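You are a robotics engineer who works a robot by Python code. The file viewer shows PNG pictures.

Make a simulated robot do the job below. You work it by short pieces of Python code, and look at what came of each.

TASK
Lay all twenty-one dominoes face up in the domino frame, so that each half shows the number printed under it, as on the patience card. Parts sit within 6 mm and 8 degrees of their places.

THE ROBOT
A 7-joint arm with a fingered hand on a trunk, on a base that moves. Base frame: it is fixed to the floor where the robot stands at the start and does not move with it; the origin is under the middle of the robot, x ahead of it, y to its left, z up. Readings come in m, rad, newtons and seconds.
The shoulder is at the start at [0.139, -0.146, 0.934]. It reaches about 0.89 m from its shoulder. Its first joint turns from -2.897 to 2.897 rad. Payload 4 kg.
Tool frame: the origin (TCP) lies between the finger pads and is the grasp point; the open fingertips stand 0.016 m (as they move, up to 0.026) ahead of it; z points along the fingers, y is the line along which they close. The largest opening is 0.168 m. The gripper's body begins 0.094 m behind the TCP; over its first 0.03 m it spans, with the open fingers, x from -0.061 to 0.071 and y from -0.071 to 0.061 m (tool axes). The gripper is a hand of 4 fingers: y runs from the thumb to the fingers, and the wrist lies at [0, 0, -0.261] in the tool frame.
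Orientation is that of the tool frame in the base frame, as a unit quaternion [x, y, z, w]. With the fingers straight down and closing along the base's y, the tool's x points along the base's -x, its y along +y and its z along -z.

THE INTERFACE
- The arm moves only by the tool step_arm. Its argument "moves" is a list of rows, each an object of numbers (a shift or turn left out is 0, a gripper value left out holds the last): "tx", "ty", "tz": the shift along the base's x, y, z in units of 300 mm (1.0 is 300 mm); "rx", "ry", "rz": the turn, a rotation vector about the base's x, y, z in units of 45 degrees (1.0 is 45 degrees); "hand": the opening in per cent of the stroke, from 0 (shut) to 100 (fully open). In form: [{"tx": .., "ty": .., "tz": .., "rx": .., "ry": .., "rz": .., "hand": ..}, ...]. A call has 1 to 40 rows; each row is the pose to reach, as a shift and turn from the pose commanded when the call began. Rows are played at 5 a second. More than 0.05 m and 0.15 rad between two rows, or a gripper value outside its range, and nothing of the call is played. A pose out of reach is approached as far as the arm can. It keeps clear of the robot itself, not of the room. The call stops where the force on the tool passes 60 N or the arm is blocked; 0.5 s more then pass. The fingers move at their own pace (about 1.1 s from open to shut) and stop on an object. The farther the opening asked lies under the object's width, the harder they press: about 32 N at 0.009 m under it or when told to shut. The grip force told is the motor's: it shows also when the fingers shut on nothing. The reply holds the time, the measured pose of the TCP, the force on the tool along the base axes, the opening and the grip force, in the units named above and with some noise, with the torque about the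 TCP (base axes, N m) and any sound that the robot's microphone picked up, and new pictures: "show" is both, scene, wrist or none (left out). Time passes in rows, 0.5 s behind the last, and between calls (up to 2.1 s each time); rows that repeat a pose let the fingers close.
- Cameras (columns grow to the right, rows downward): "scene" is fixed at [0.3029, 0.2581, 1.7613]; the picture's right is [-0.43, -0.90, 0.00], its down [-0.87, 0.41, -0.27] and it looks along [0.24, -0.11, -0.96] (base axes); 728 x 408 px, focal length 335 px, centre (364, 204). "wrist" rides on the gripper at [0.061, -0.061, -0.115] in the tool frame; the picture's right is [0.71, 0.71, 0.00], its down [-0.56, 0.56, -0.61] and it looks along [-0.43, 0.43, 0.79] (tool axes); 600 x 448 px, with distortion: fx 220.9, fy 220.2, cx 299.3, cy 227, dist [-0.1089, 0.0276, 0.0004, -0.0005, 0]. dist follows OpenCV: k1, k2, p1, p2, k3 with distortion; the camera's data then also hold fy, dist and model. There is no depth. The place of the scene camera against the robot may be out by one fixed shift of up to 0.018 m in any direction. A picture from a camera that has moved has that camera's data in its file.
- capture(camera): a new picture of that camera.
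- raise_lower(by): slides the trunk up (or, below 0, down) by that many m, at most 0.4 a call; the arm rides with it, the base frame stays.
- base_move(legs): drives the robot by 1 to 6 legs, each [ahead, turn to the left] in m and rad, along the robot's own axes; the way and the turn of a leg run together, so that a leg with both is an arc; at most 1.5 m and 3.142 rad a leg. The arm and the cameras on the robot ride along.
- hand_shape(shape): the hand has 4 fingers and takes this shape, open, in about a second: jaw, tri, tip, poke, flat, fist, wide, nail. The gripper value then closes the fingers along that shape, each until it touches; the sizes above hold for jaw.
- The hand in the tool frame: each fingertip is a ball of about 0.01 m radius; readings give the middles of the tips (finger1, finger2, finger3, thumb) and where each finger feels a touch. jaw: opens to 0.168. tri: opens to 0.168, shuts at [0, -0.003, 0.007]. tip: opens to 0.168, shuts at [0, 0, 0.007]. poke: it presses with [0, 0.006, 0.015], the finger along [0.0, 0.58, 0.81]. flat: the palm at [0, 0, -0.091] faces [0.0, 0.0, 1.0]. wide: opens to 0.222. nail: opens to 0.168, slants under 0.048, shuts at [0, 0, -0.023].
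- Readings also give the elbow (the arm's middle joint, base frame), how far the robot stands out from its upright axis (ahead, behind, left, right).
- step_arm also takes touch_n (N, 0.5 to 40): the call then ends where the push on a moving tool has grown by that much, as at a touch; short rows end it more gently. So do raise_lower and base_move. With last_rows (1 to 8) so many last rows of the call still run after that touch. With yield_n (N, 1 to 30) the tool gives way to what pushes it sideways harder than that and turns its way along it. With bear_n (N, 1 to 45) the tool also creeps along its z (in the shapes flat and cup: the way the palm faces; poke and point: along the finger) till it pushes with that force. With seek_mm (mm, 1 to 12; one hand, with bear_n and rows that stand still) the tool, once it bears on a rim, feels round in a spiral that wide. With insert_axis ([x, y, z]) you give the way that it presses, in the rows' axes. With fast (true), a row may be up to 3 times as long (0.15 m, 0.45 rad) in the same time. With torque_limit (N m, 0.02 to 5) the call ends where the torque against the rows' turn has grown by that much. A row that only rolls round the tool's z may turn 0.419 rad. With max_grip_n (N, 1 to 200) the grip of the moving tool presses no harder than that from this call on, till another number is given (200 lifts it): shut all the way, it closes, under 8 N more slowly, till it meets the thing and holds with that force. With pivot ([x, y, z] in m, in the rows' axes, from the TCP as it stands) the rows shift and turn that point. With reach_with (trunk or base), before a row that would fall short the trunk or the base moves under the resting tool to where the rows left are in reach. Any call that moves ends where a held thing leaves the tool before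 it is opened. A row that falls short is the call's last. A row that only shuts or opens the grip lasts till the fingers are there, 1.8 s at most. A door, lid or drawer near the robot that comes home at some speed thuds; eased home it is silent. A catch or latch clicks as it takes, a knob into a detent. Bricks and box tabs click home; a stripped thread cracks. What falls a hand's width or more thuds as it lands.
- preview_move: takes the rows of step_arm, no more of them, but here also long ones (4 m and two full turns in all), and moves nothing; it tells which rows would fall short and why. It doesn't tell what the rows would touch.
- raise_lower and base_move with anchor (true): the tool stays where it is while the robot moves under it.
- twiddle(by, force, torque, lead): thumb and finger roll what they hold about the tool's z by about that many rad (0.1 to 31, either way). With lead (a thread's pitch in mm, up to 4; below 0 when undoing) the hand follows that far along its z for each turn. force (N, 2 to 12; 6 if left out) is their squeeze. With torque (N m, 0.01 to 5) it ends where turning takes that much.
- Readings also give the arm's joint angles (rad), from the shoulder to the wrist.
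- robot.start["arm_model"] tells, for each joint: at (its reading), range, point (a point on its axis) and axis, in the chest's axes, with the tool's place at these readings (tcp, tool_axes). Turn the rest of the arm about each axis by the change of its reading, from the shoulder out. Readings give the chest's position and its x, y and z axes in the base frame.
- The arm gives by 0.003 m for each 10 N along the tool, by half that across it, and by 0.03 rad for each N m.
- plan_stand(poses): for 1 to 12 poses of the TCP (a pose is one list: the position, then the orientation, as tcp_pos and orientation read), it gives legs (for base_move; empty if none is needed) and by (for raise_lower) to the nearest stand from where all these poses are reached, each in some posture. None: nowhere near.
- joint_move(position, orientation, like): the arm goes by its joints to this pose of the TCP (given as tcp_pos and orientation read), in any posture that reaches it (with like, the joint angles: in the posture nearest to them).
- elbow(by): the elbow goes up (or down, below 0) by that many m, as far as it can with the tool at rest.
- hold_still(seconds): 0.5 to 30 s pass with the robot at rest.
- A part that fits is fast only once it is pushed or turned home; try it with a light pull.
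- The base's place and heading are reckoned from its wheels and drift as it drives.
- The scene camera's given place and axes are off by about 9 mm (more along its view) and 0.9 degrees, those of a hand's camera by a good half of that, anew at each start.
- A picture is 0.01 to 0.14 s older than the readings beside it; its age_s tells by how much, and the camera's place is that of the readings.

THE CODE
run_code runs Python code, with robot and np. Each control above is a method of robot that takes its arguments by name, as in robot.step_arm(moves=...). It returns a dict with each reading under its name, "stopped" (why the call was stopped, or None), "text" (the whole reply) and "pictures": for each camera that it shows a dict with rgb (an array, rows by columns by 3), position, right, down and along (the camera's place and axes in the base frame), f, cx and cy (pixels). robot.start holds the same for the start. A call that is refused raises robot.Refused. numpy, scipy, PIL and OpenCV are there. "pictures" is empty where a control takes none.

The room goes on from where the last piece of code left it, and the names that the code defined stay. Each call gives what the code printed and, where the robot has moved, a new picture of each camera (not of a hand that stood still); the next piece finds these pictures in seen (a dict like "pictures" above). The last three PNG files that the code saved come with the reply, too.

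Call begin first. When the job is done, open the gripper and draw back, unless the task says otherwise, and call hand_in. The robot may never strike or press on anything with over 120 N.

Request:
begin()

```text
The code runs in /workdir/runs/start0.
clock: 0.0
tcp_pos: [0.4218, -0.1332, 1.053]
orientation: [0.0, 1.0, 0.0, 0.0]
ft_force: [0.2, 0.2, 0.2]
ft_torque: [0.06, -0.01, 0.03]
finger_gap: 0.1677
grip_force: 0.0
shape: jaw
fingertips: [[0.0934, 0.0005, 0.0068], [-0.0004, 0.093, 0.0065], [-0.0932, 0.0004, 0.0078], [0.0003, -0.093, 0.0073]]
joint angles: [1.077, -0.983, -0.115, 1.688, -0.557, 1.571, -1.11]
elbow: [0.1456, -0.1472, 1.2773]
trunk travel left (down, up): [-0.498, 0.092]
robot x, y, heading: [0.003, -0.0021, -0.002]
stands out: [0.526, 0.255, 0.267, 0.267]
chest position: [0.0002, 0.0003, 1.0129]
chest axes: [[1.0, 0.0, 0.0], [0.0, 1.0, 0.0], [0.0, 0.0, 1.0]]
at 0 s; pictures: scene, wrist
```

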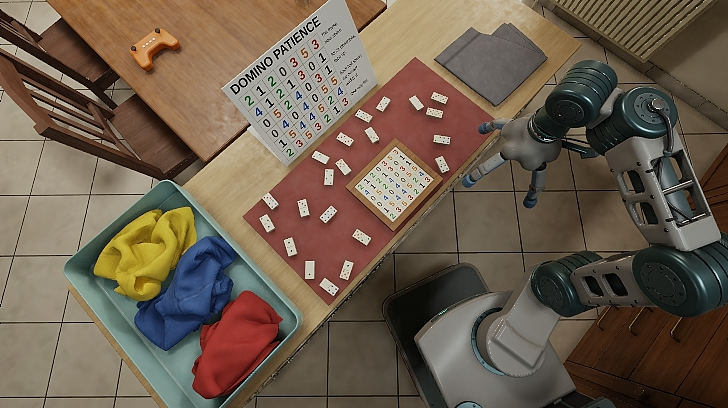

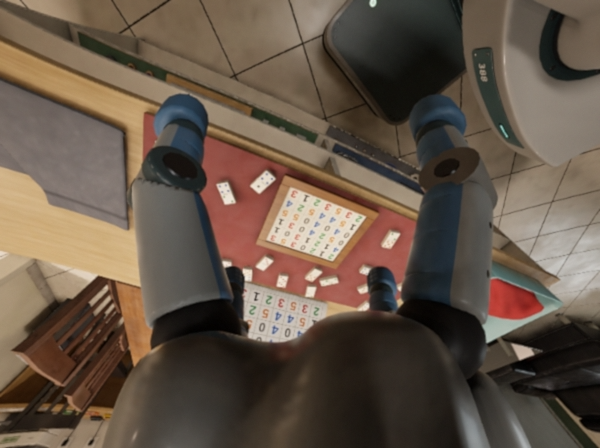

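```python
from PIL import Image
import cv2, json
s=robot.start
for k,v in s.items():
    if k not in('pictures','text'): print(k,v)
for c,p in s['pictures'].items():
    print(c,{k:v for k,v in p.items() if k!='rgb'})
im=Image.fromarray(s['pictures']['scene']['rgb'])
im.crop((220,0,480,320)).resize((1040,1280),Image.LANCZOS).save('a.png')
```

```text
stopped None
clock 0.0
tcp_pos [0.4218, -0.1332, 1.053]
orientation [0.0, 1.0, 0.0, 0.0]
ft_force [0.2, 0.2, 0.2]
ft_torque [0.06, -0.01, 0.03]
finger_gap 0.1677
grip_force 0.0
shape jaw
fingertips [[0.0934, 0.0005, 0.0068], [-0.0004, 0.093, 0.0065], [-0.0932, 0.0004, 0.0078], [0.0003, -0.093, 0.0073]]
joint angles [1.077, -0.983, -0.115, 1.688, -0.557, 1.571, -1.11]
elbow [0.1456, -0.1472, 1.2773]
trunk travel left (down, up) [-0.498, 0.092]
robot x, y, heading [0.003, -0.0021, -0.002]
stands out [0.526, 0.255, 0.267, 0.267]
chest position [0.0002, 0.0003, 1.0129]
chest axes [[1.0, 0.0, 0.0], [0.0, 1.0, 0.0], [0.0, 0.0, 1.0]]
arm_model {'at': [1.07722, -0.98175, -0.11606, 1.68756, -0.55589, 1.5701, -1.11038], 'range': [[-2.86234, 2.86234], [-2.35619, 2.35619], [-1.46608, 2.05949], [0.03491, 2.56563], [-1.46608, 1.46608], [-2.00713, 2.00713], [-3.00197, 3.00197]], 'point': [[0.06, 0.0, -0.1597], [0.1386, -0.1462, -0.0797], [0.1386, -0.1462, 0.0001], [0.144, -0.1467, 0.2647], [0.3546, -0.1668, 0.3005], [0.4216, -0.1336, 0.3005], [0.4216, -0.1335, 0.2305]], 'axis': [[0.0, 0.0, -1.0], [0.0, 0.0, -1.0], [0.0953, 0.9954, 0.0], [0.0953, 0.9954, 0.0], [-0.0007, 0.0, -1.0], [-0.4444, 0.8958, 0.0004], [-0.0001, 0.0004, -1.0]], 'slides': [False, False, False, False, False, False, False], 'tcp': [0.4216, -0.1335, 0.0397], 'tool_axes': [[-1.0, -0.0001, 0.0001], [-0.0001, 1.0, 0.0004], [-0.0001, 0.0004, -1.0]]}
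scene {'position': array([0.3029, 0.2581, 1.7613]), 'right': array([-0.4288, -0.9034,  0.    ]), 'down': array([-0.8704,  0.4132, -0.2677]), 'along': array([ 0.2418, -0.1148, -0.9635]), 'f': 335.3, 'cx': 364.0, 'cy': 204.0, 'age_s': 0.037}
wrist {'position': array([ 0.3615, -0.1951,  1.1687]), 'right': array([-0.7072,  0.707 , -0.0009]), 'down': array([0.5577, 0.5586, 0.6139]), 'along': array([ 0.4345,  0.4337, -0.7893]), 'f': 220.9, 'cx': 299.3, 'cy': 227.0, 'fy': 220.2, 'dist': array([-0.1089,  0.0276,  0.0004, -0.0005,  0.    ]), 'model': 'radial', 'age_s': 0.047}
at 0 s; pictures: a.png
```

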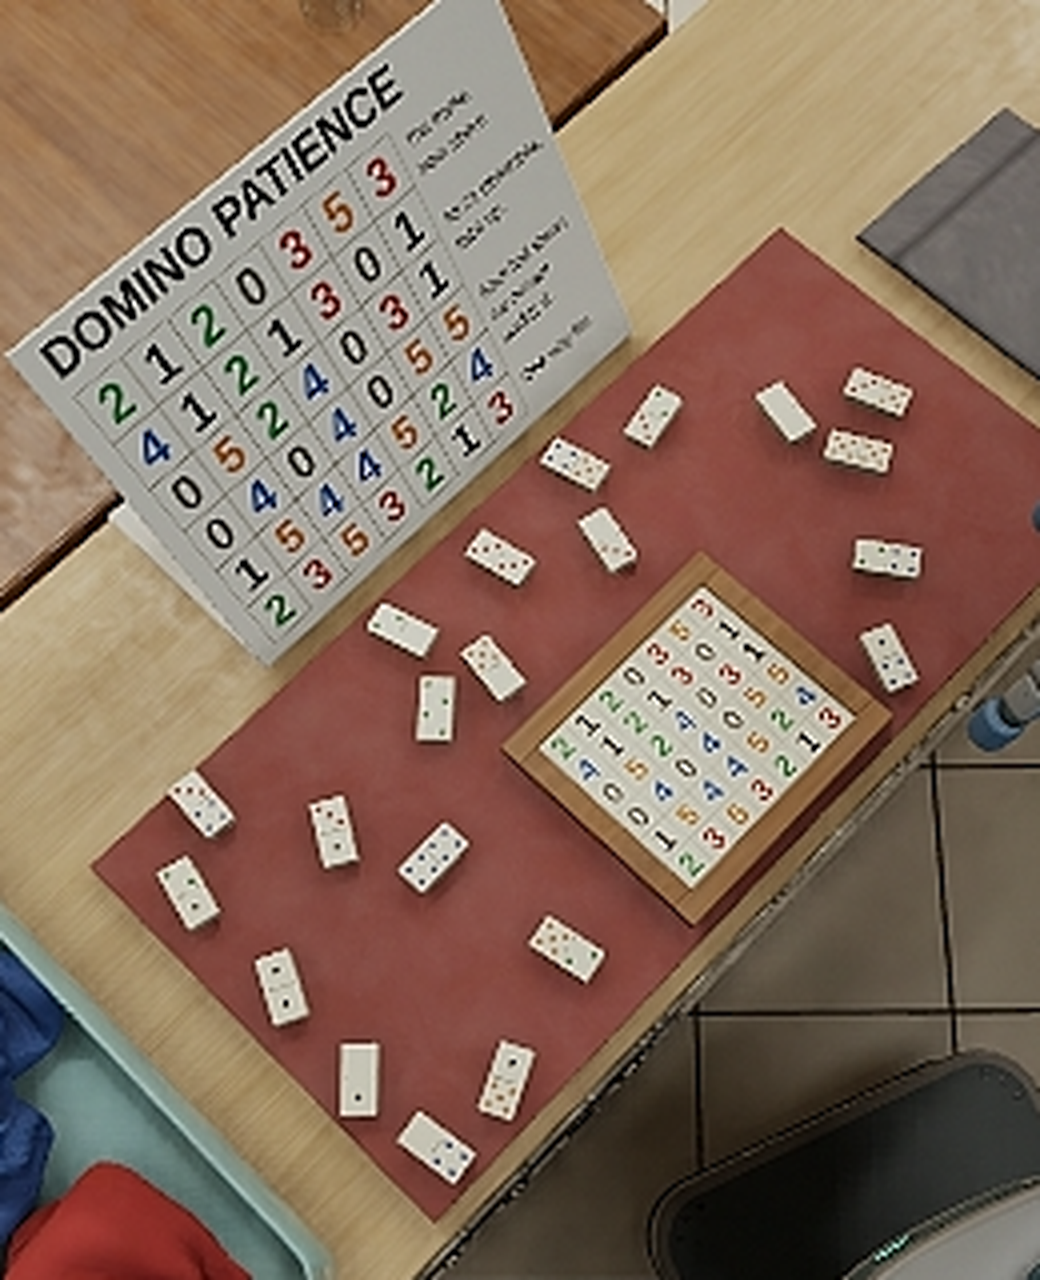

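```python
G=np.array([[2,1,2,0,3,5,3],[4,1,2,1,3,0,1],[0,5,2,4,0,3,1],[0,4,0,4,0,5,5],[1,5,4,4,5,2,4],[2,3,5,3,2,1,3]])
sols=[]
def solve(used,cov,lst):
    idx=np.argwhere(~cov)
    if len(idx)==0: sols.append(list(lst)); return
    r,c=idx[0]
    for dr,dc in((0,1),(1,0)):
        r2,c2=r+dr,c+dc
        if r2<6 and c2<7 and not cov[r2,c2]:
            k=tuple(sorted((int(G[r,c]),int(G[r2,c2]))))
            if k not in used:
                cov[r,c]=cov[r2,c2]=True
                solve(used|{k},cov,lst+[(k,(int(r),int(c)),(int(r2),int(c2)))])
                cov[r,c]=cov[r2,c2]=False
solve(set(),np.zeros((6,7),bool),[])
print(len(sols))
for s_ in sols:
    M=np.full((6,7),'  ',dtype=object)
    for k,a,b in s_:
        if a[0]==b[0]: M[a]='[%d'%G[a]; M[b]='%d]'%G[b]
        else: M[a]='^%d'%G[a]; M[b]='v%d'%G[b]
    print('\n'.join(' '.join(r) for r in M))
def ray(p,u,v):
    if 'dist' in p:
        K=np.array([[p['f'],0,p['cx']],[0,p['fy'],p['cy']],[0,0,1]])
        x,y=cv2.undistortPointsIter(np.array([[[u,v]]],float),K,np.array(p['dist']),None,None,(3,100,1e-9))[0,0]
    else: x,y=(u-p['cx'])/p['f'],(v-p['cy'])/p['f']
    d=p['along']+x*p['right']+y*p['down']
    return np.array(p['position']),d/np.linalg.norm(d)
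def tri(rays):
    A=np.zeros((3,3));b=np.zeros(3)
    for o,d in rays:
        P=np.eye(3)-np.outer(d,d);A+=P;b+=P@o
    x=np.linalg.solve(A,b)
    return x,[np.linalg.norm(np.cross(x-o,d)) for o,d in rays]
S=robot.start['pictures']['scene'];W=robot.start['pictures']['wrist']
sc=[(220+701/4,550/4),(220+892/4,716/4),(220+694/4,926/4),(220+501/4,749/4)]
wr=[(257,243),(285,175),(379,211),(337,269)]
for a,b in zip(sc,wr): print(tri([ray(S,*a),ray(W,*b)]))
Image.fromarray(W['rgb']).crop((180,140,440,350)).resize((1300,1050),Image.LANCZOS).save('a.png')
```

```text
1
[2 1] ^2 ^0 ^3 [5 3]
[4 1] v2 v1 v3 ^0 ^1
[0 5] ^2 ^4 ^0 v3 v1
[0 4] v0 v4 v0 [5 5]
[1 5] ^4 ^4 ^5 [2 4]
[2 3] v5 v3 v2 [1 3]
(array([ 0.68360638, -0.03016673,  0.7985746 ]), [np.float64(0.01571810572306412), np.float64(0.01571810572306428)])
(array([ 0.50175226, -0.09941418,  0.81349915]), [np.float64(0.007784178073627017), np.float64(0.007784178073626968)])
(array([0.42794923, 0.10038555, 0.79058539]), [np.float64(0.005604515690338217), np.float64(0.005604515690338264)])
(array([0.60702254, 0.17462706, 0.79459691]), [np.float64(0.010358745876263982), np.float64(0.010358745876263628)])
at 0 s; pictures: a.png
```

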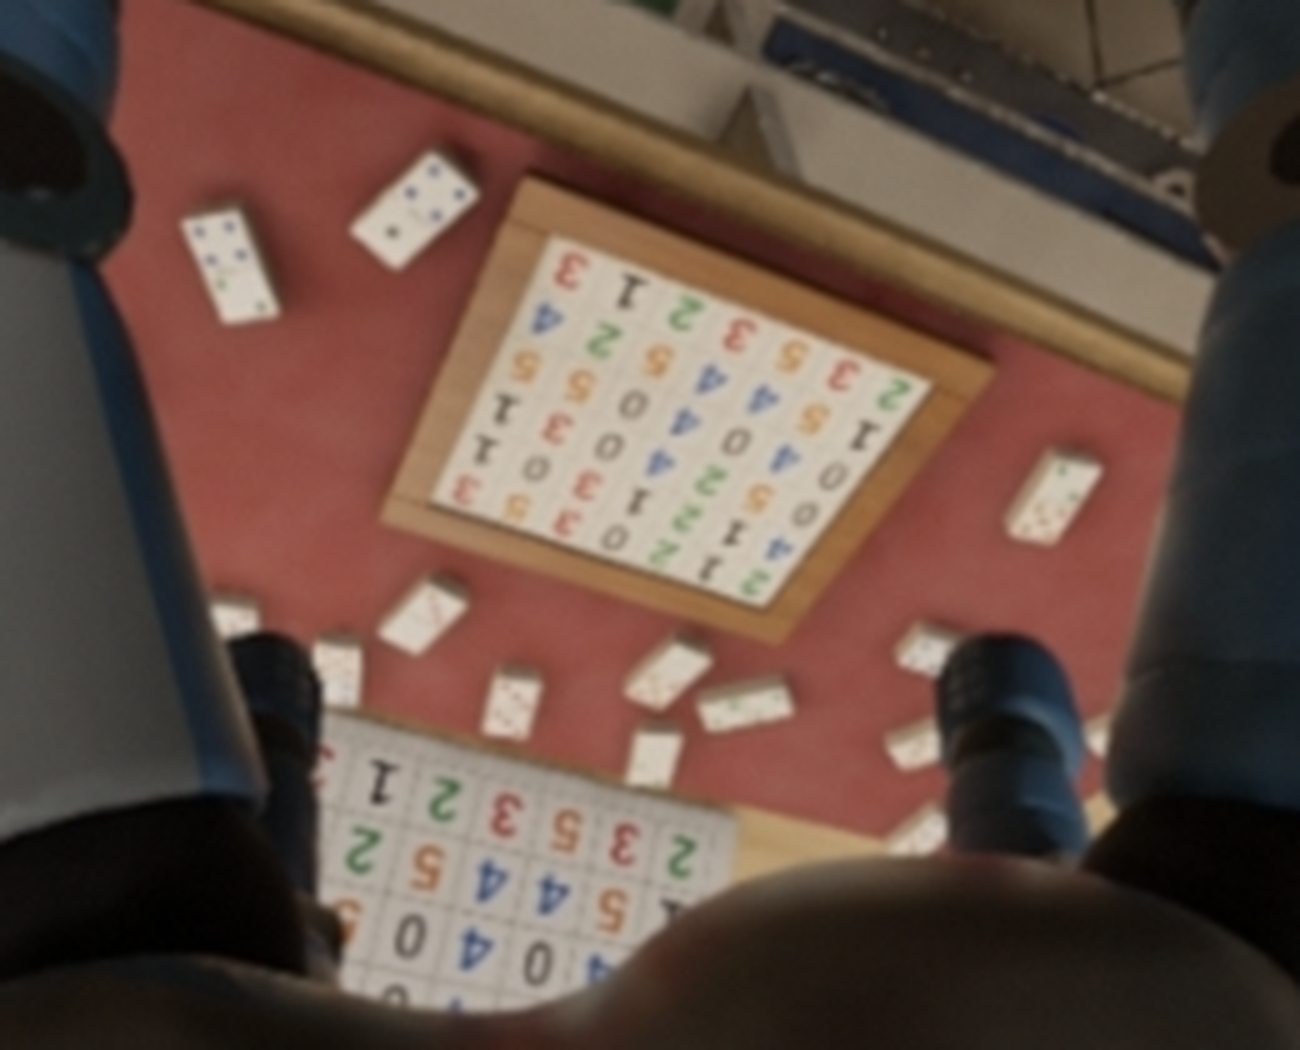

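```python
from scipy.spatial.transform import Rotation as Rot
SOL=sols[0]
def proj(p,X):
    X=np.asarray(X,float);d=X-np.array(p['position'])
    z=d@p['along'];x=d@p['right']/z;y=d@p['down']/z
    if 'dist' in p:
        k1,k2,p1,p2,k3=p['dist'];r2=x*x+y*y
        f=1+k1*r2+k2*r2*r2+k3*r2**3
        xd=x*f+2*p1*x*y+p2*(r2+2*x*x);yd=y*f+p1*(r2+2*y*y)+2*p2*x*y
        bad=(z<0.005)|(r2>6)
        return np.stack([np.where(bad,-99,p['f']*xd+p['cx']),np.where(bad,-99,p['fy']*yd+p['cy'])],-1)
    return np.stack([p['f']*x+p['cx'],p['f']*y+p['cy']],-1)
def hit(p,u,v,z):
    o,d=ray(p,u,v);return o+d*(z-o[2])/d[2]
def ortho(p,z,x0,x1,y0,y1,res=0.001,grid=None):
    xs=np.arange(x1,x0,-res);ys=np.arange(y1,y0,-res)
    X=np.stack(list(np.meshgrid(xs,ys,indexing='ij'))+[np.full((len(xs),len(ys)),z)],-1)
    uv=proj(p,X).astype(np.float32)
    im=cv2.remap(p['rgb'],uv[...,0],uv[...,1],cv2.INTER_CUBIC)
    if grid:
        im=im.copy()
        for x in np.arange(np.ceil(x0/grid)*grid,x1,grid):
            r=int(round((x1-x)/res));cv2.line(im,(0,r),(12,r),(0,255,255),1);cv2.putText(im,'%.2f'%x,(14,r+4),0,0.4,(0,255,255),1)
        for y in np.arange(np.ceil(y0/grid)*grid,y1,grid):
            c=int(round((y1-y)/res));cv2.line(im,(c,0),(c,12),(0,255,255),1);cv2.putText(im,'%.2f'%y,(c-14,24),0,0.4,(0,255,255),1)
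    return im
def save(im,n='a.png',k=1):
    I=Image.fromarray(im)
    if k!=1:I=I.resize((int(I.width*k),int(I.height*k)),Image.LANCZOS)
    I.save(n)
save(ortho(S,0.80,0.2,1.05,-0.45,0.7,0.0009,0.05))
```

```text
at 0 s; pictures: a.png
```

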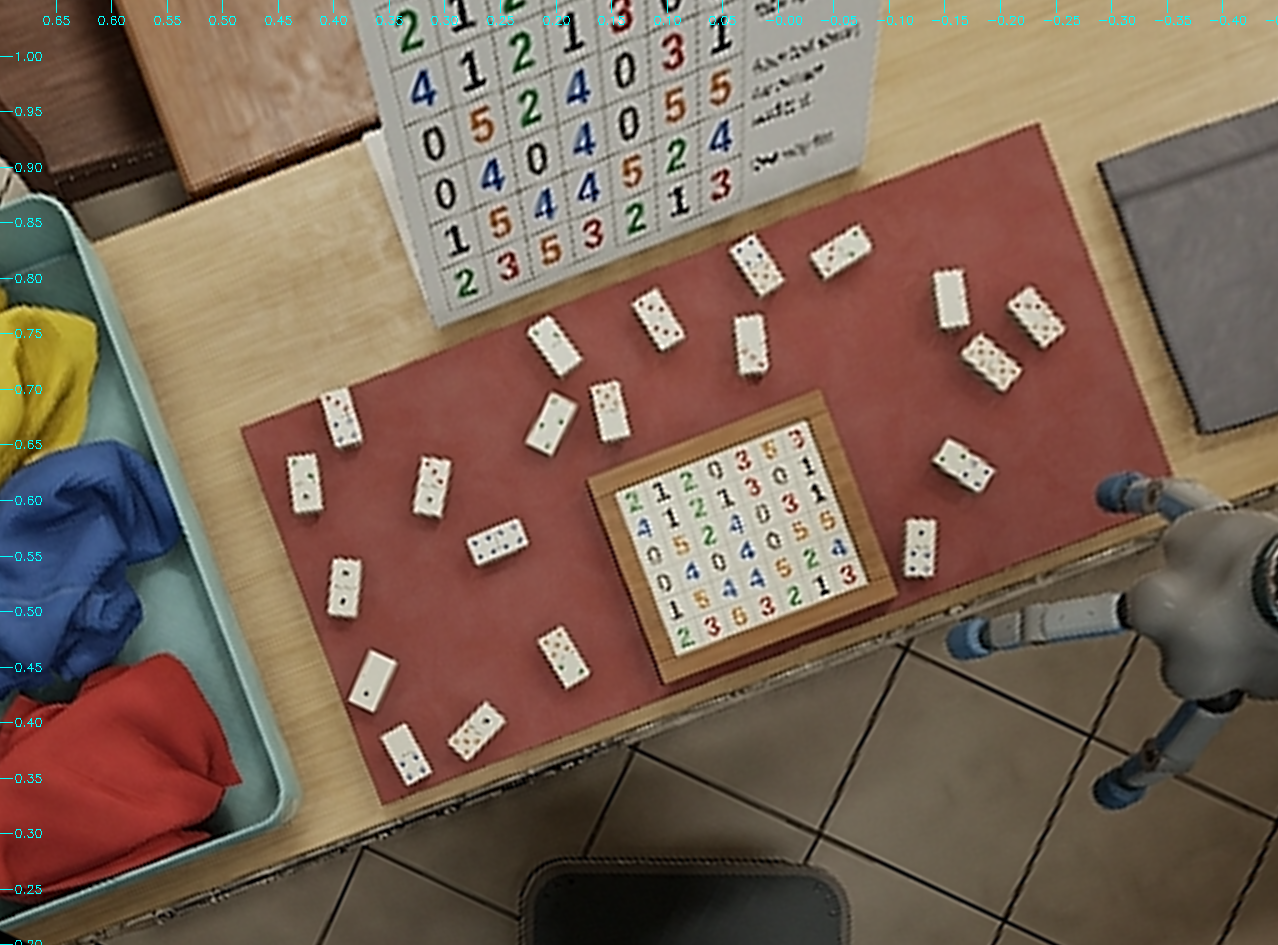

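```python
R0=Rot.from_quat([0,1,0,0])
def Rdown(yaw): return Rot.from_euler('z',yaw,degrees=True)*R0
ST={'r':robot.start}
def upd(r):
    ST['r']=r;return r
def cur():
    r=ST['r'];return np.array(r['tcp_pos']),Rot.from_quat(r['orientation'])
def brief(r=None):
    r=r or ST['r']
    p=np.array(r['tcp_pos']);R=Rot.from_quat(r['orientation'])
    e=(R*R0.inv()).as_euler('xyz',degrees=True)
    print('t%.0f'%r['clock'],p,'rpy',e.round(1),'F',r['ft_force'],'gap',r['finger_gap'],'grip',r['grip_force'],'stop',r['stopped'])
r=upd(robot.hand_shape(shape='tip'));print(r['text'])
for h in (40,25,15):
    r=upd(robot.step_arm(moves=[{'hand':h}]*2,show='both'));print(h,r['finger_gap'],r['fingertips'])
a=r['pictures']['wrist']['rgb']
r=upd(robot.hand_shape(shape='nail'));print(r['text'])
for h in (40,30,25,20,15):
    r=upd(robot.step_arm(moves=[{'hand':h}]*2,show='both'));print(h,r['finger_gap'],r['fingertips'])
b=r['pictures']['wrist']['rgb']
save(np.hstack([a,b]),k=1.5)
print(r['text'])
```

```text
clock: 0.9
tcp_pos: [0.4218, -0.1332, 1.053]
orientation: [0.0, 1.0, 0.0, 0.0]
ft_force: [0.3, -1.0, 0.3]
ft_torque: [-0.01, 0.03, -0.01]
finger_gap: 0.1677
grip_force: 0.0
shape: tip
fingertips: [[0.1197, -0.0002, -0.0091], [-0.0004, 0.093, 0.0065], [-0.1197, 0.0002, -0.0084], [0.0003, -0.093, 0.0073]]
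joint angles: [1.077, -0.983, -0.115, 1.688, -0.557, 1.571, -1.11]
elbow: [0.1456, -0.1472, 1.2773]
trunk travel left (down, up): [-0.498, 0.092]
robot x, y, heading: [0.003, -0.0021, -0.002]
stands out: [0.555, 0.255, 0.267, 0.267]
chest position: [0.0002, 0.0003, 1.0129]
chest axes: [[1.0, 0.0, 0.0], [0.0, 1.0, 0.0], [0.0, 0.0, 1.0]]
40 0.0665 [[0.1253, 0.0005, -0.0125], [0.0012, 0.0435, 0.0067], [-0.1246, -0.0005, -0.012], [0.0002, -0.0414, 0.0068]]
25 0.0419 [[0.125, 0.0007, -0.0123], [0.0002, 0.0299, 0.0063], [-0.1238, 0.0006, -0.0124], [-0.0005, -0.03, 0.0064]]
15 0.0248 [[0.1226, -0.0004, -0.0135], [-0.0002, 0.0211, 0.0061], [-0.1226, 0.0001, -0.0136], [-0.0005, -0.0216, 0.0061]]
clock: 6.8
tcp_pos: [0.4218, -0.1332, 1.053]
orientation: [0.0, 1.0, 0.0, 0.0]
ft_force: [0.3, -0.2, -0.5]
ft_torque: [-0.01, -0.03, 0.02]
finger_gap: 0.1679
grip_force: 0.1
shape: nail
fingertips: [[0.1242, -0.0004, -0.0134], [-0.0003, 0.0917, 0.0072], [-0.1245, 0.0002, -0.0139], [0.0003, -0.0927, 0.0071]]
joint angles: [1.077, -0.983, -0.115, 1.688, -0.557, 1.571, -1.11]
elbow: [0.1456, -0.1472, 1.2773]
trunk travel left (down, up): [-0.498, 0.092]
robot x, y, heading: [0.003, -0.0021, -0.002]
stands out: [0.559, 0.255, 0.267, 0.267]
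chest position: [0.0002, 0.0003, 1.0129]
chest axes: [[1.0, 0.0, 0.0], [0.0, 1.0, 0.0], [0.0, 0.0, 1.0]]
40 0.0677 [[0.1242, -0.0004, -0.0134], [-0.0005, 0.0415, 0.0019], [-0.1245, 0.0002, -0.0139], [0.0005, -0.0426, -0.0001]]
30 0.0521 [[0.1213, -0.0008, -0.0121], [-0.0002, 0.0318, -0.0196], [-0.1222, 0.0, -0.0117], [-0.0003, -0.0345, -0.019]]
25 0.0426 [[0.1251, 0.0005, -0.0127], [0.0005, 0.0301, -0.0242], [-0.1243, 0.0005, -0.0128], [-0.0003, -0.0297, -0.0229]]
20 0.034 [[0.1251, 0.0005, -0.0127], [0.0004, 0.0276, -0.023], [-0.1243, 0.0005, -0.0128], [0.0, -0.0271, -0.0228]]
15 0.025 [[0.1241, 0.0003, -0.0121], [0.0004, 0.0207, -0.0248], [-0.1244, -0.0004, -0.0115], [-0.0007, -0.0226, -0.0237]]
clock: 13.2
tcp_pos: [0.4218, -0.1332, 1.053]
orientation: [0.0, 1.0, 0.0, 0.0]
ft_force: [-0.6, -0.4, 0.8]
mean force: [-0.33, -0.18, -0.4]
ft_torque: [-0.01, 0.01, -0.01]
finger_gap: 0.025
grip_force: 0.0
shape: nail
fingertips: [[0.1241, 0.0003, -0.0121], [0.0004, 0.0207, -0.0248], [-0.1244, -0.0004, -0.0115], [-0.0007, -0.0226, -0.0237]]
joint angles: [1.077, -0.983, -0.115, 1.688, -0.557, 1.571, -1.11]
elbow: [0.1456, -0.1472, 1.2773]
joints allow a turn about the tool's z of: [6.283, -2.443]
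trunk travel left (down, up): [-0.498, 0.092]
robot x, y, heading: [0.003, -0.0021, -0.002]
stands out: [0.559, 0.255, 0.267, 0.267]
chest position: [0.0002, 0.0003, 1.0129]
chest axes: [[1.0, 0.0, 0.0], [0.0, 1.0, 0.0], [0.0, 0.0, 1.0]]
at 13 s; pictures: scene, wrist, a.png
```

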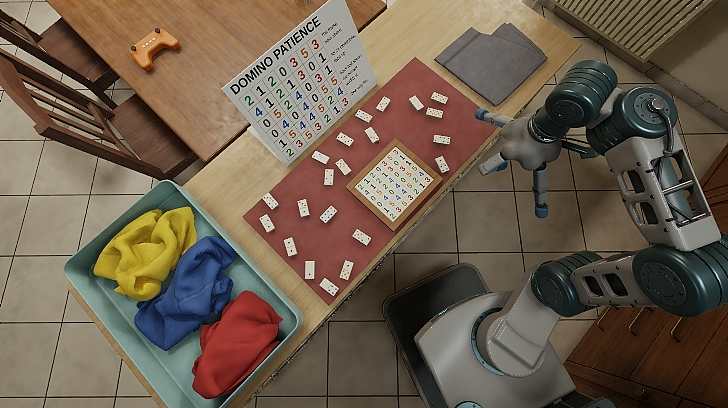

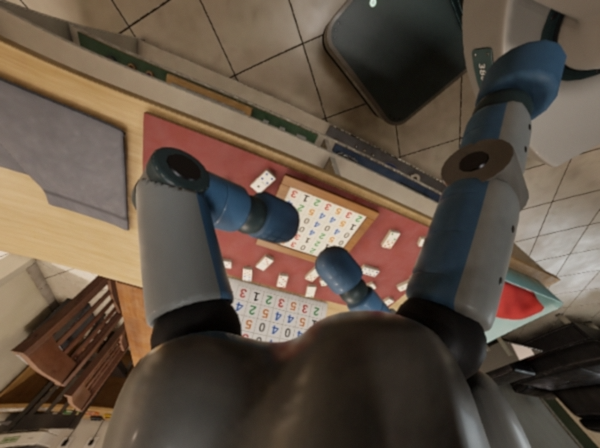

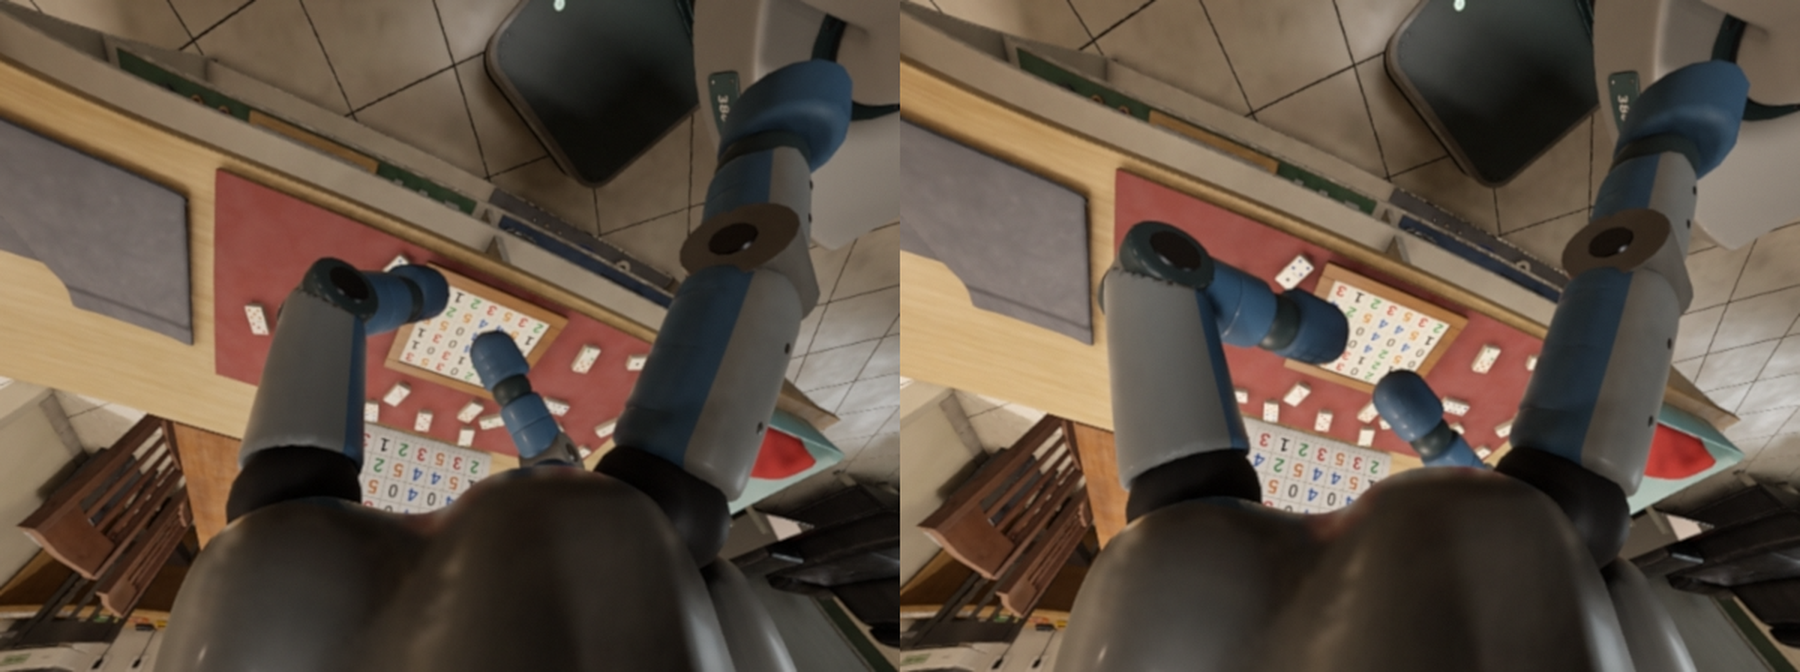

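```python
import time
def rows_to(p0,Ra,p1,Rb,ds=0.03,da=0.12,hand=None,nmin=1,ease=True):
    dp=np.asarray(p1)-p0; rv=(Rb*Ra.inv()).as_rotvec()
    n=max(nmin,int(np.ceil(np.linalg.norm(dp)/ds)),int(np.ceil(np.linalg.norm(rv)/da)))
    rows=[]
    for i in range(1,n+1):
        t=i/n
        d=dp*t/0.3;w=rv*t/(np.pi/4)
        row=dict(tx=d[0],ty=d[1],tz=d[2],rx=w[0],ry=w[1],rz=w[2])
        row={k:float(v) for k,v in row.items()}
        if hand is not None: row['hand']=float(hand)
        rows.append(row)
    return rows
def goto(p,R=None,hand=None,ds=0.03,da=0.12,show=None,hold=1,**kw):
    p0,Ra=cur()
    if R is None:R=Ra
    rows=rows_to(p0,Ra,p,R,ds,da,hand)
    rows+= [rows[-1]]*hold
    assert len(rows)<=40,len(rows)
    if show: kw['show']=show
    r=upd(robot.step_arm(moves=rows,**kw))
    return r
VIEWS=[]
def snap(tag=''):
    r=robot.capture(camera='wrist')
    p=r['pictures']['wrist'];p=dict(p)
    rr=r if 'tcp_pos' in r else ST['r']
    p['tcp']=np.array(rr['tcp_pos']);p['q']=np.array(rr['orientation']);p['tag']=tag
    VIEWS.append(p);return p
r=upd(robot.hand_shape(shape='tip'))
r=goto([0.53,0.03,0.95],Rdown(0));brief()
r=goto([0.53,0.03,0.88],Rdown(0));brief();print(r['text'])
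p=snap('f0');print({k:v for k,v in p.items() if k!='rgb'})
save(p['rgb'],k=2)
```

```text
t16 [0.5287 0.028  0.9495] rpy [0.  0.1 0. ] F [0.2, -0.3, 0.3] gap 0.1676 grip 0.0 stop None
t17 [0.5302 0.0316 0.8795] rpy [0.  0.1 0. ] F [0.4, 0.2, 0.0] gap 0.1676 grip 0.0 stop None
clock: 17.4
tcp_pos: [0.5302, 0.0316, 0.8795]
orientation: [0.0, 1.0, 0.0, -0.001]
ft_force: [0.4, 0.2, 0.0]
ft_torque: [-0.01, 0.0, 0.0]
finger_gap: 0.1676
grip_force: 0.0
shape: tip
fingertips: [[0.1238, 0.0001, -0.0134], [0.0005, 0.0943, 0.0073], [-0.1238, -0.0004, -0.0134], [0.0, -0.0935, 0.0069]]
joint angles: [0.476, -0.798, 0.171, 1.97, -0.002, 1.0, -1.25]
elbow: [0.2828, -0.0499, 1.2642]
joints allow a turn about the tool's z of: [4.538, -1.745]
trunk travel left (down, up): [-0.498, 0.092]
robot x, y, heading: [0.003, -0.0021, -0.002]
stands out: [0.668, 0.255, 0.267, 0.267]
chest position: [0.0001, 0.0003, 1.0128]
chest axes: [[1.0, 0.0, 0.0001], [0.0, 1.0, 0.0], [-0.0001, 0.0, 1.0]]
{'position': array([ 0.4699, -0.0308,  0.9963]), 'right': array([-7.082e-01,  7.060e-01,  2.000e-04]), 'down': array([0.5572, 0.5587, 0.6143]), 'along': array([ 0.4336,  0.4352, -0.789 ]), 'f': 220.9, 'cx': 299.3, 'cy': 227.0, 'fy': 220.2, 'dist': array([-0.1089,  0.0276,  0.0004, -0.0005,  0.    ]), 'model': 'radial', 'age_s': 0.025, 'tcp': array([0.5302, 0.0316, 0.8795]), 'q': array([ 0.   ,  1.   ,  0.   , -0.001]), 'tag': 'f0'}
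at 17 s; pictures: scene, wrist, a.png
```

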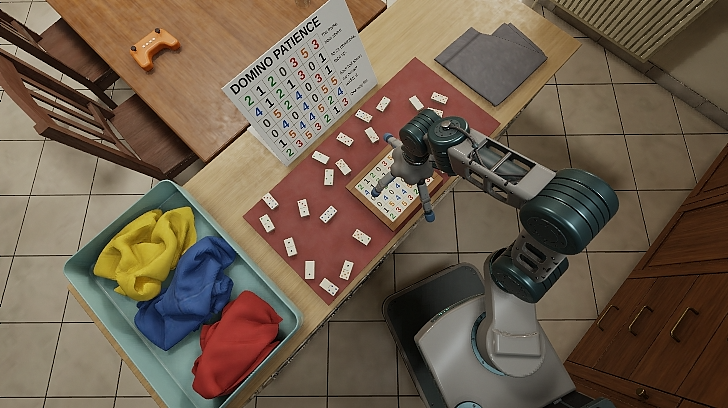

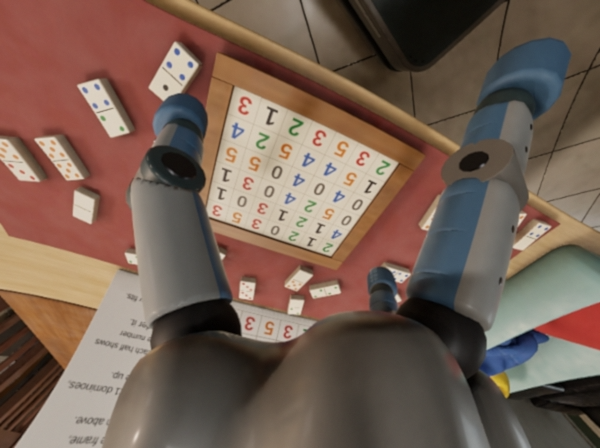

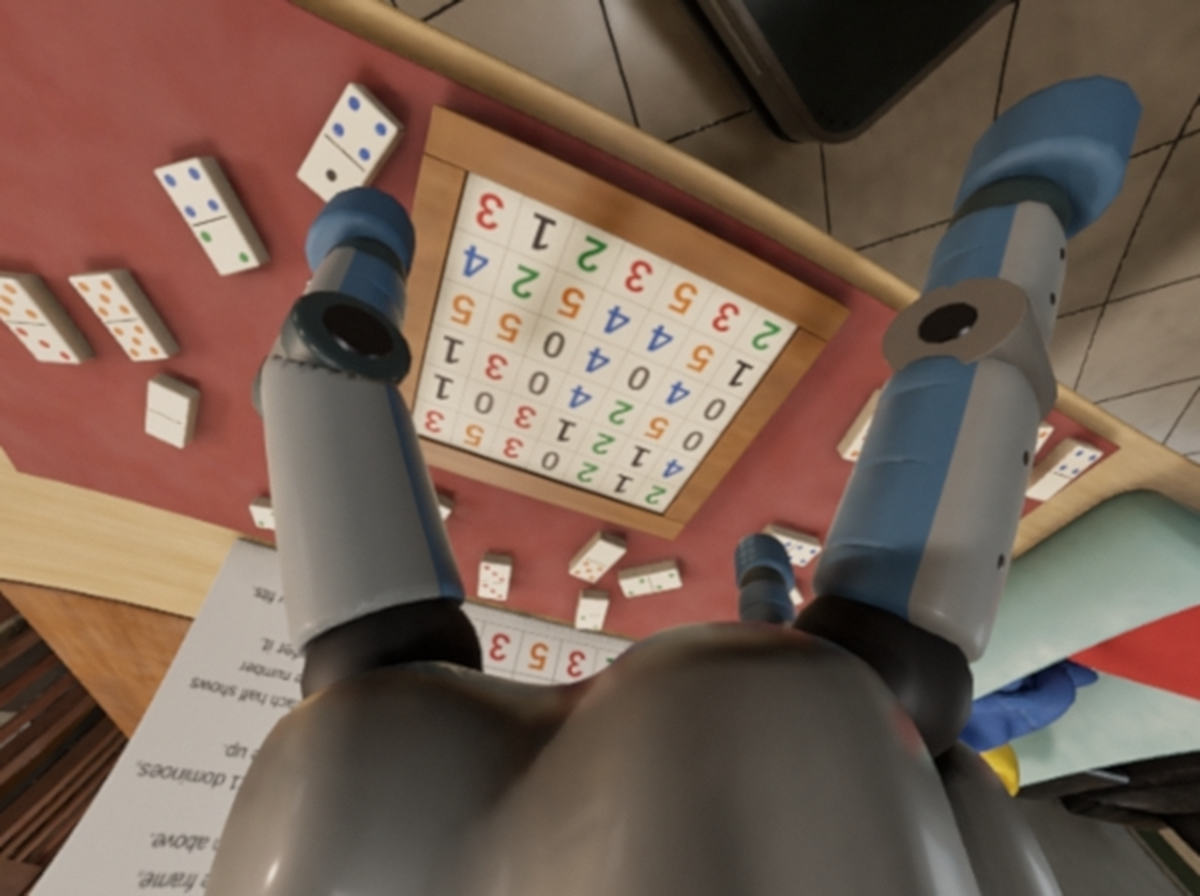

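```python
def gotoP(p,R,tol=0.0006,n=3,**kw):
    r=goto(p,R,**kw)
    for i in range(n):
        q,Ra=cur()
        if np.linalg.norm(q-p)<tol and (R*Ra.inv()).magnitude()<0.006:break
        r=goto(p,R)
    return r
poses=[([0.56,0.05,0.87],40),([0.55,0.06,0.87],85),([0.56,0.03,0.93],60),([0.57,0.06,0.93],-20),([0.57,0.02,0.87],-60),([0.55,0.02,0.87],-110),([0.55,0.03,0.87],-160),([0.55,0.03,0.93],-200),([0.58,0.0,0.92],-130)]
ims=[]
for p_,y in poses:
    r=goto(np.array(p_),Rdown(y));brief()
    r=upd(robot.hold_still(seconds=0.5));brief()
    ims.append(snap('f')['rgb'])
save(np.vstack([np.hstack(ims[i*3:i*3+3]) for i in range(3)]))
```

```text
t19 [0.561  0.0498 0.871 ] rpy [ 0.1 -0.  40.1] F [-0.4, 0.3, -0.3] gap 0.1676 grip 0.0 stop None
t20 [0.5612 0.0498 0.8709] rpy [ 0.1 -0.1 39.8] F [0.8, -0.6, 0.0] gap 0.1676 grip 0.1 stop None
t22 [0.549  0.0595 0.8705] rpy [ 0.1  0.1 85.2] F [-0.2, -0.4, -0.4] gap 0.1676 grip 0.1 stop None
t22 [0.5492 0.0596 0.8704] rpy [ 0.1  0.1 85.2] F [-0.2, -0.8, 0.1] gap 0.1676 grip 0.2 stop None
t23 [0.5605 0.0303 0.9295] rpy [-0.2 -0.3 59.7] F [-0.2, -0.4, -0.5] gap 0.1676 grip 0.1 stop None
t24 [0.5601 0.0303 0.9294] rpy [-0.2 -0.3 59.9] F [-0.3, -0.4, 0.1] gap 0.1676 grip 0.0 stop None
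t27 [0.571  0.0605 0.9313] rpy [  0.1  -0.1 -19.9] F [-0.5, 0.0, 0.2] gap 0.1676 grip 0.0 stop None
t27 [0.571  0.0605 0.9312] rpy [  0.1  -0.1 -19.9] F [0.4, 0.7, 0.1] gap 0.1676 grip 0.1 stop None
t29 [0.5696 0.0194 0.8686] rpy [ -0.2   0.3 -60.1] F [0.2, 0.4, -0.4] gap 0.1676 grip 0.1 stop None
t29 [0.5697 0.0199 0.8689] rpy [  0.    0.4 -59.8] F [-0.8, -0.6, 0.5] gap 0.1676 grip 0.0 stop None
t31 [0.5488 0.0197 0.8698] rpy [-1.000e-01  1.000e-01 -1.102e+02] F [-0.3, 0.4, 0.2] gap 0.1676 grip 0.1 stop None
t32 [0.5491 0.0198 0.8698] rpy [-1.000e-01 -1.000e-01 -1.101e+02] F [-0.1, -0.6, 0.4] gap 0.1676 grip 0.1 stop None
t34 [0.5502 0.0317 0.8714] rpy [-1.000e-01 -1.000e-01 -1.604e+02] F [0.6, -0.3, -1.1] gap 0.1676 grip 0.1 stop None
t34 [0.55   0.0318 0.8715] rpy [-1.000e-01  1.000e-01 -1.601e+02] F [0.2, -0.2, -0.5] gap 0.1676 grip 0.1 stop None
t36 [0.5499 0.0293 0.9286] rpy [ 0.0e+00 -1.0e-01  1.6e+02] F [-0.1, 0.5, 0.5] gap 0.1676 grip 0.0 stop None
t36 [0.55   0.0295 0.9285] rpy [ 0.000e+00 -1.000e-01  1.602e+02] F [0.0, 0.4, -0.3] gap 0.1676 grip 0.0 stop None
t39 [ 0.5803 -0.001   0.9213] rpy [-0.000e+00 -1.000e-01 -1.301e+02] F [0.0, -0.3, 0.2] gap 0.1676 grip 0.1 stop None
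t40 [ 0.5802 -0.0013  0.9213] rpy [-0.000e+00 -1.000e-01 -1.302e+02] F [-1.1, -0.5, 0.4] gap 0.1676 grip 0.1 stop None
at 40 s; pictures: scene, wrist, a.png
```

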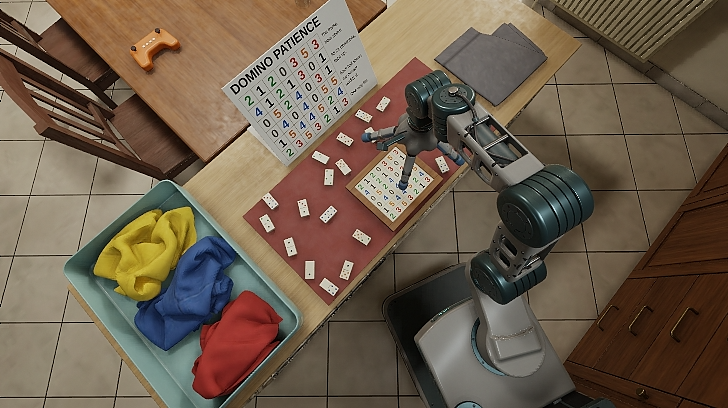

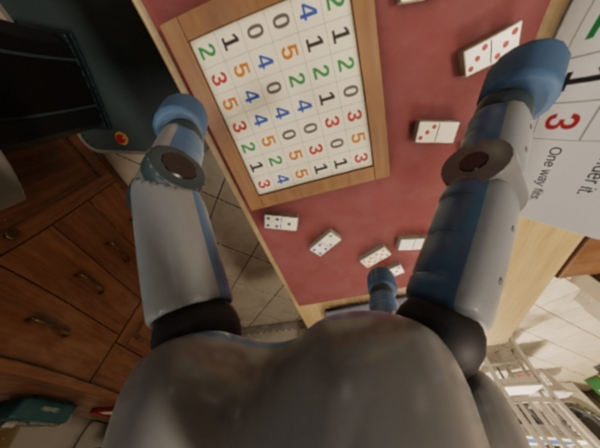

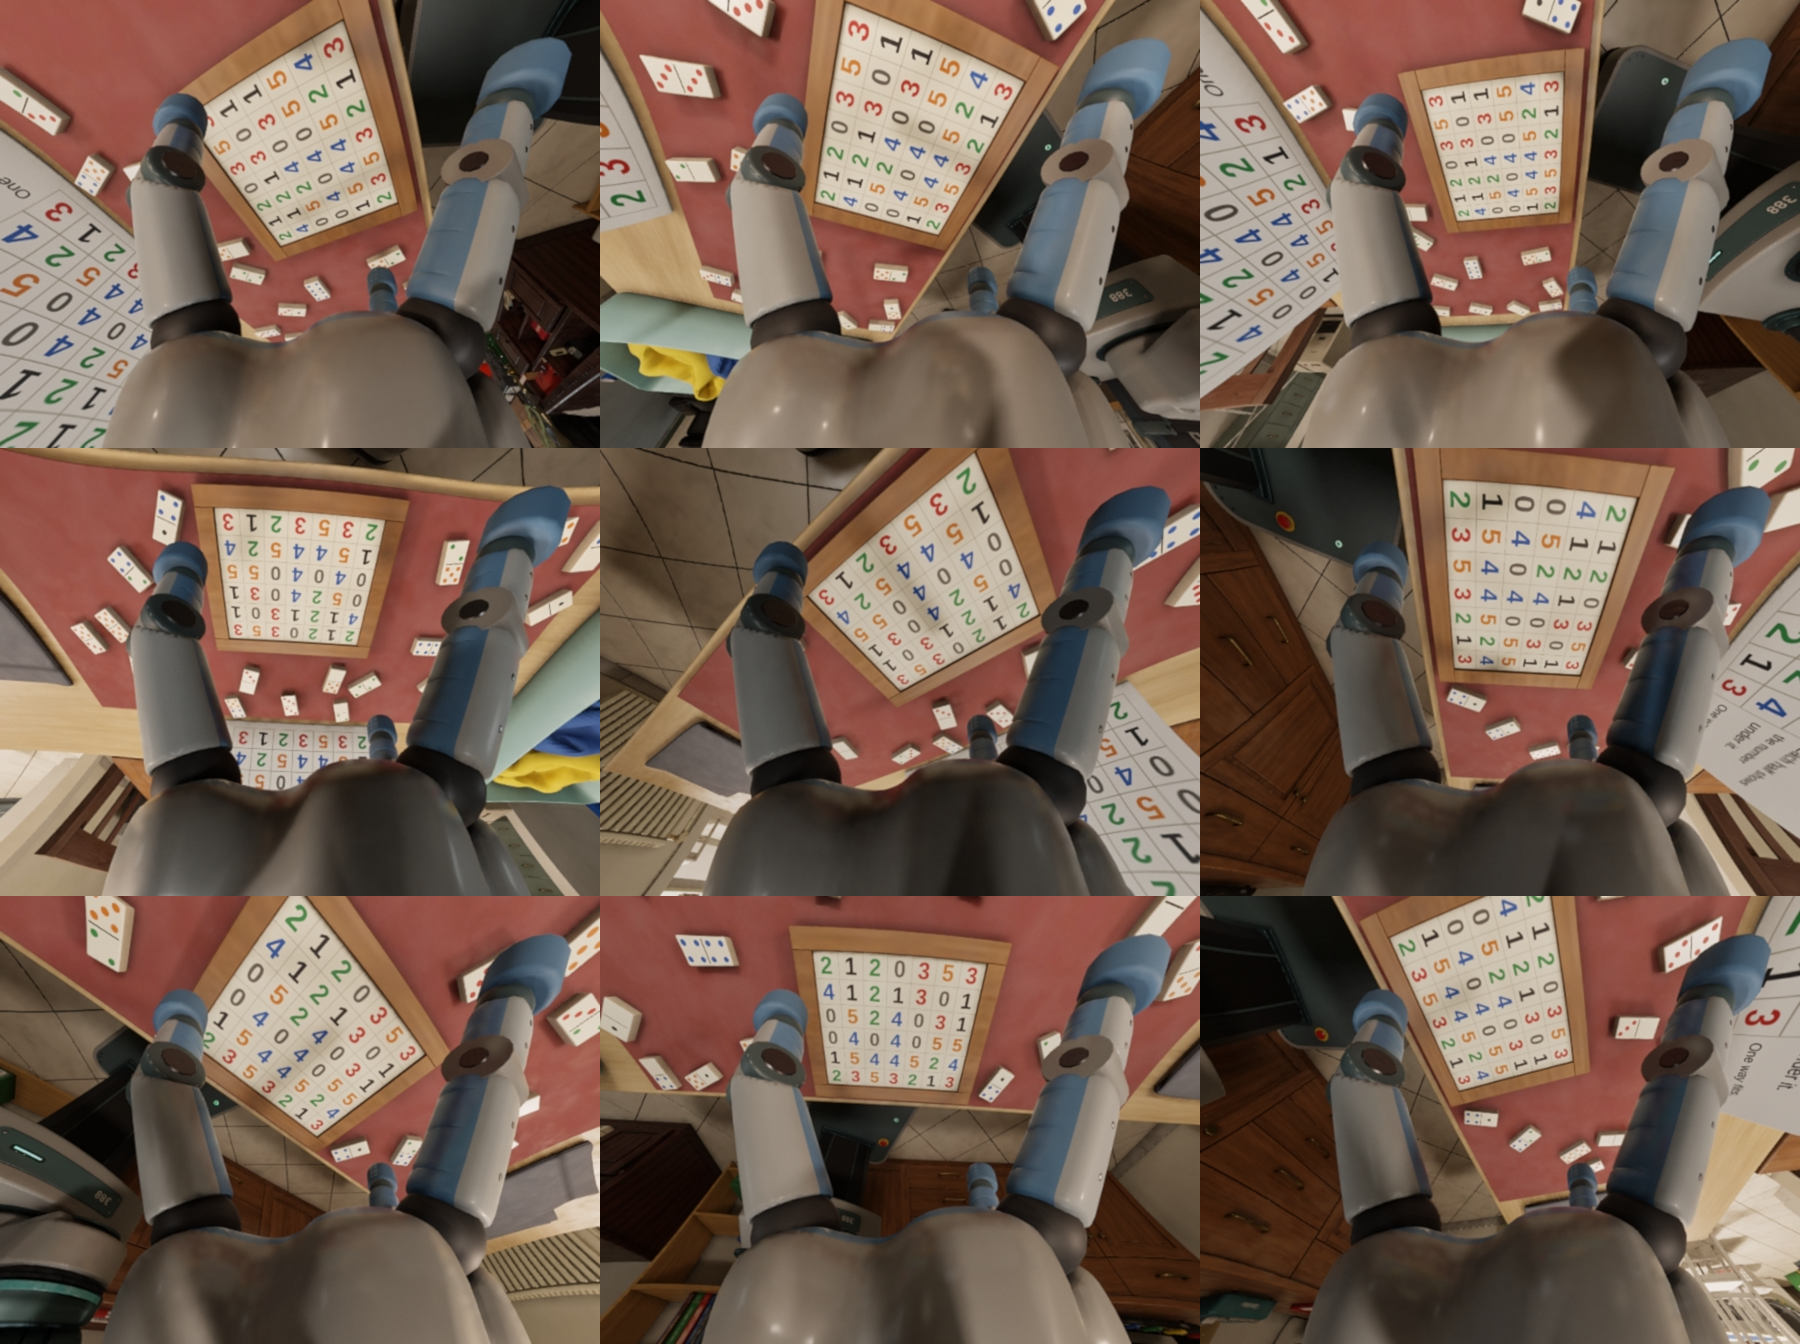

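```python
ims=[ortho(v,0.795,0.42,0.72,-0.12,0.18,0.00075) for v in VIEWS]
ims+= [ims[0]*0]*2
save(np.vstack([np.hstack(ims[i*4:i*4+4]) for i in range(3)]))
for v in VIEWS:
    R=Rot.from_quat(v['q']);print(R.inv().apply(v['position']-v['tcp']).round(4),R.inv().apply(v['along']).round(4),R.inv().apply(v['right']).round(4))
```

```text
[ 0.0605 -0.0624 -0.1167] [-0.4352  0.4352  0.7881] [0.7082 0.706  0.0012]
[ 0.0615 -0.0616 -0.1158] [-0.4321  0.4367  0.7891] [ 0.7082  0.7059 -0.003 ]
[ 0.0628 -0.0608 -0.1152] [-0.4342  0.4342  0.7893] [ 7.069e-01  7.073e-01 -3.000e-04]
[ 0.0614 -0.0613 -0.1155] [-0.4336  0.4359  0.7886] [ 7.086e-01  7.057e-01 -5.000e-04]
[ 0.0609 -0.062  -0.1153] [-0.4339  0.4334  0.7898] [ 0.7066  0.7076 -0.    ]
[ 0.0604 -0.0609 -0.1156] [-0.4364  0.431   0.7898] [0.7057 0.7085 0.0032]
[ 0.0606 -0.0598 -0.1157] [-0.4325  0.435   0.7897] [ 0.708   0.7062 -0.0013]
[ 0.0613 -0.0582 -0.114 ] [-0.4369  0.4338  0.788 ] [0.7062 0.7079 0.0019]
[ 0.0612 -0.0593 -0.1154] [-0.435   0.4339  0.7889] [7.065e-01 7.076e-01 4.000e-04]
[ 0.0609 -0.0605 -0.1159] [-0.4358  0.4341  0.7885] [0.7068 0.7074 0.0011]
at 40 s; pictures: a.png
```

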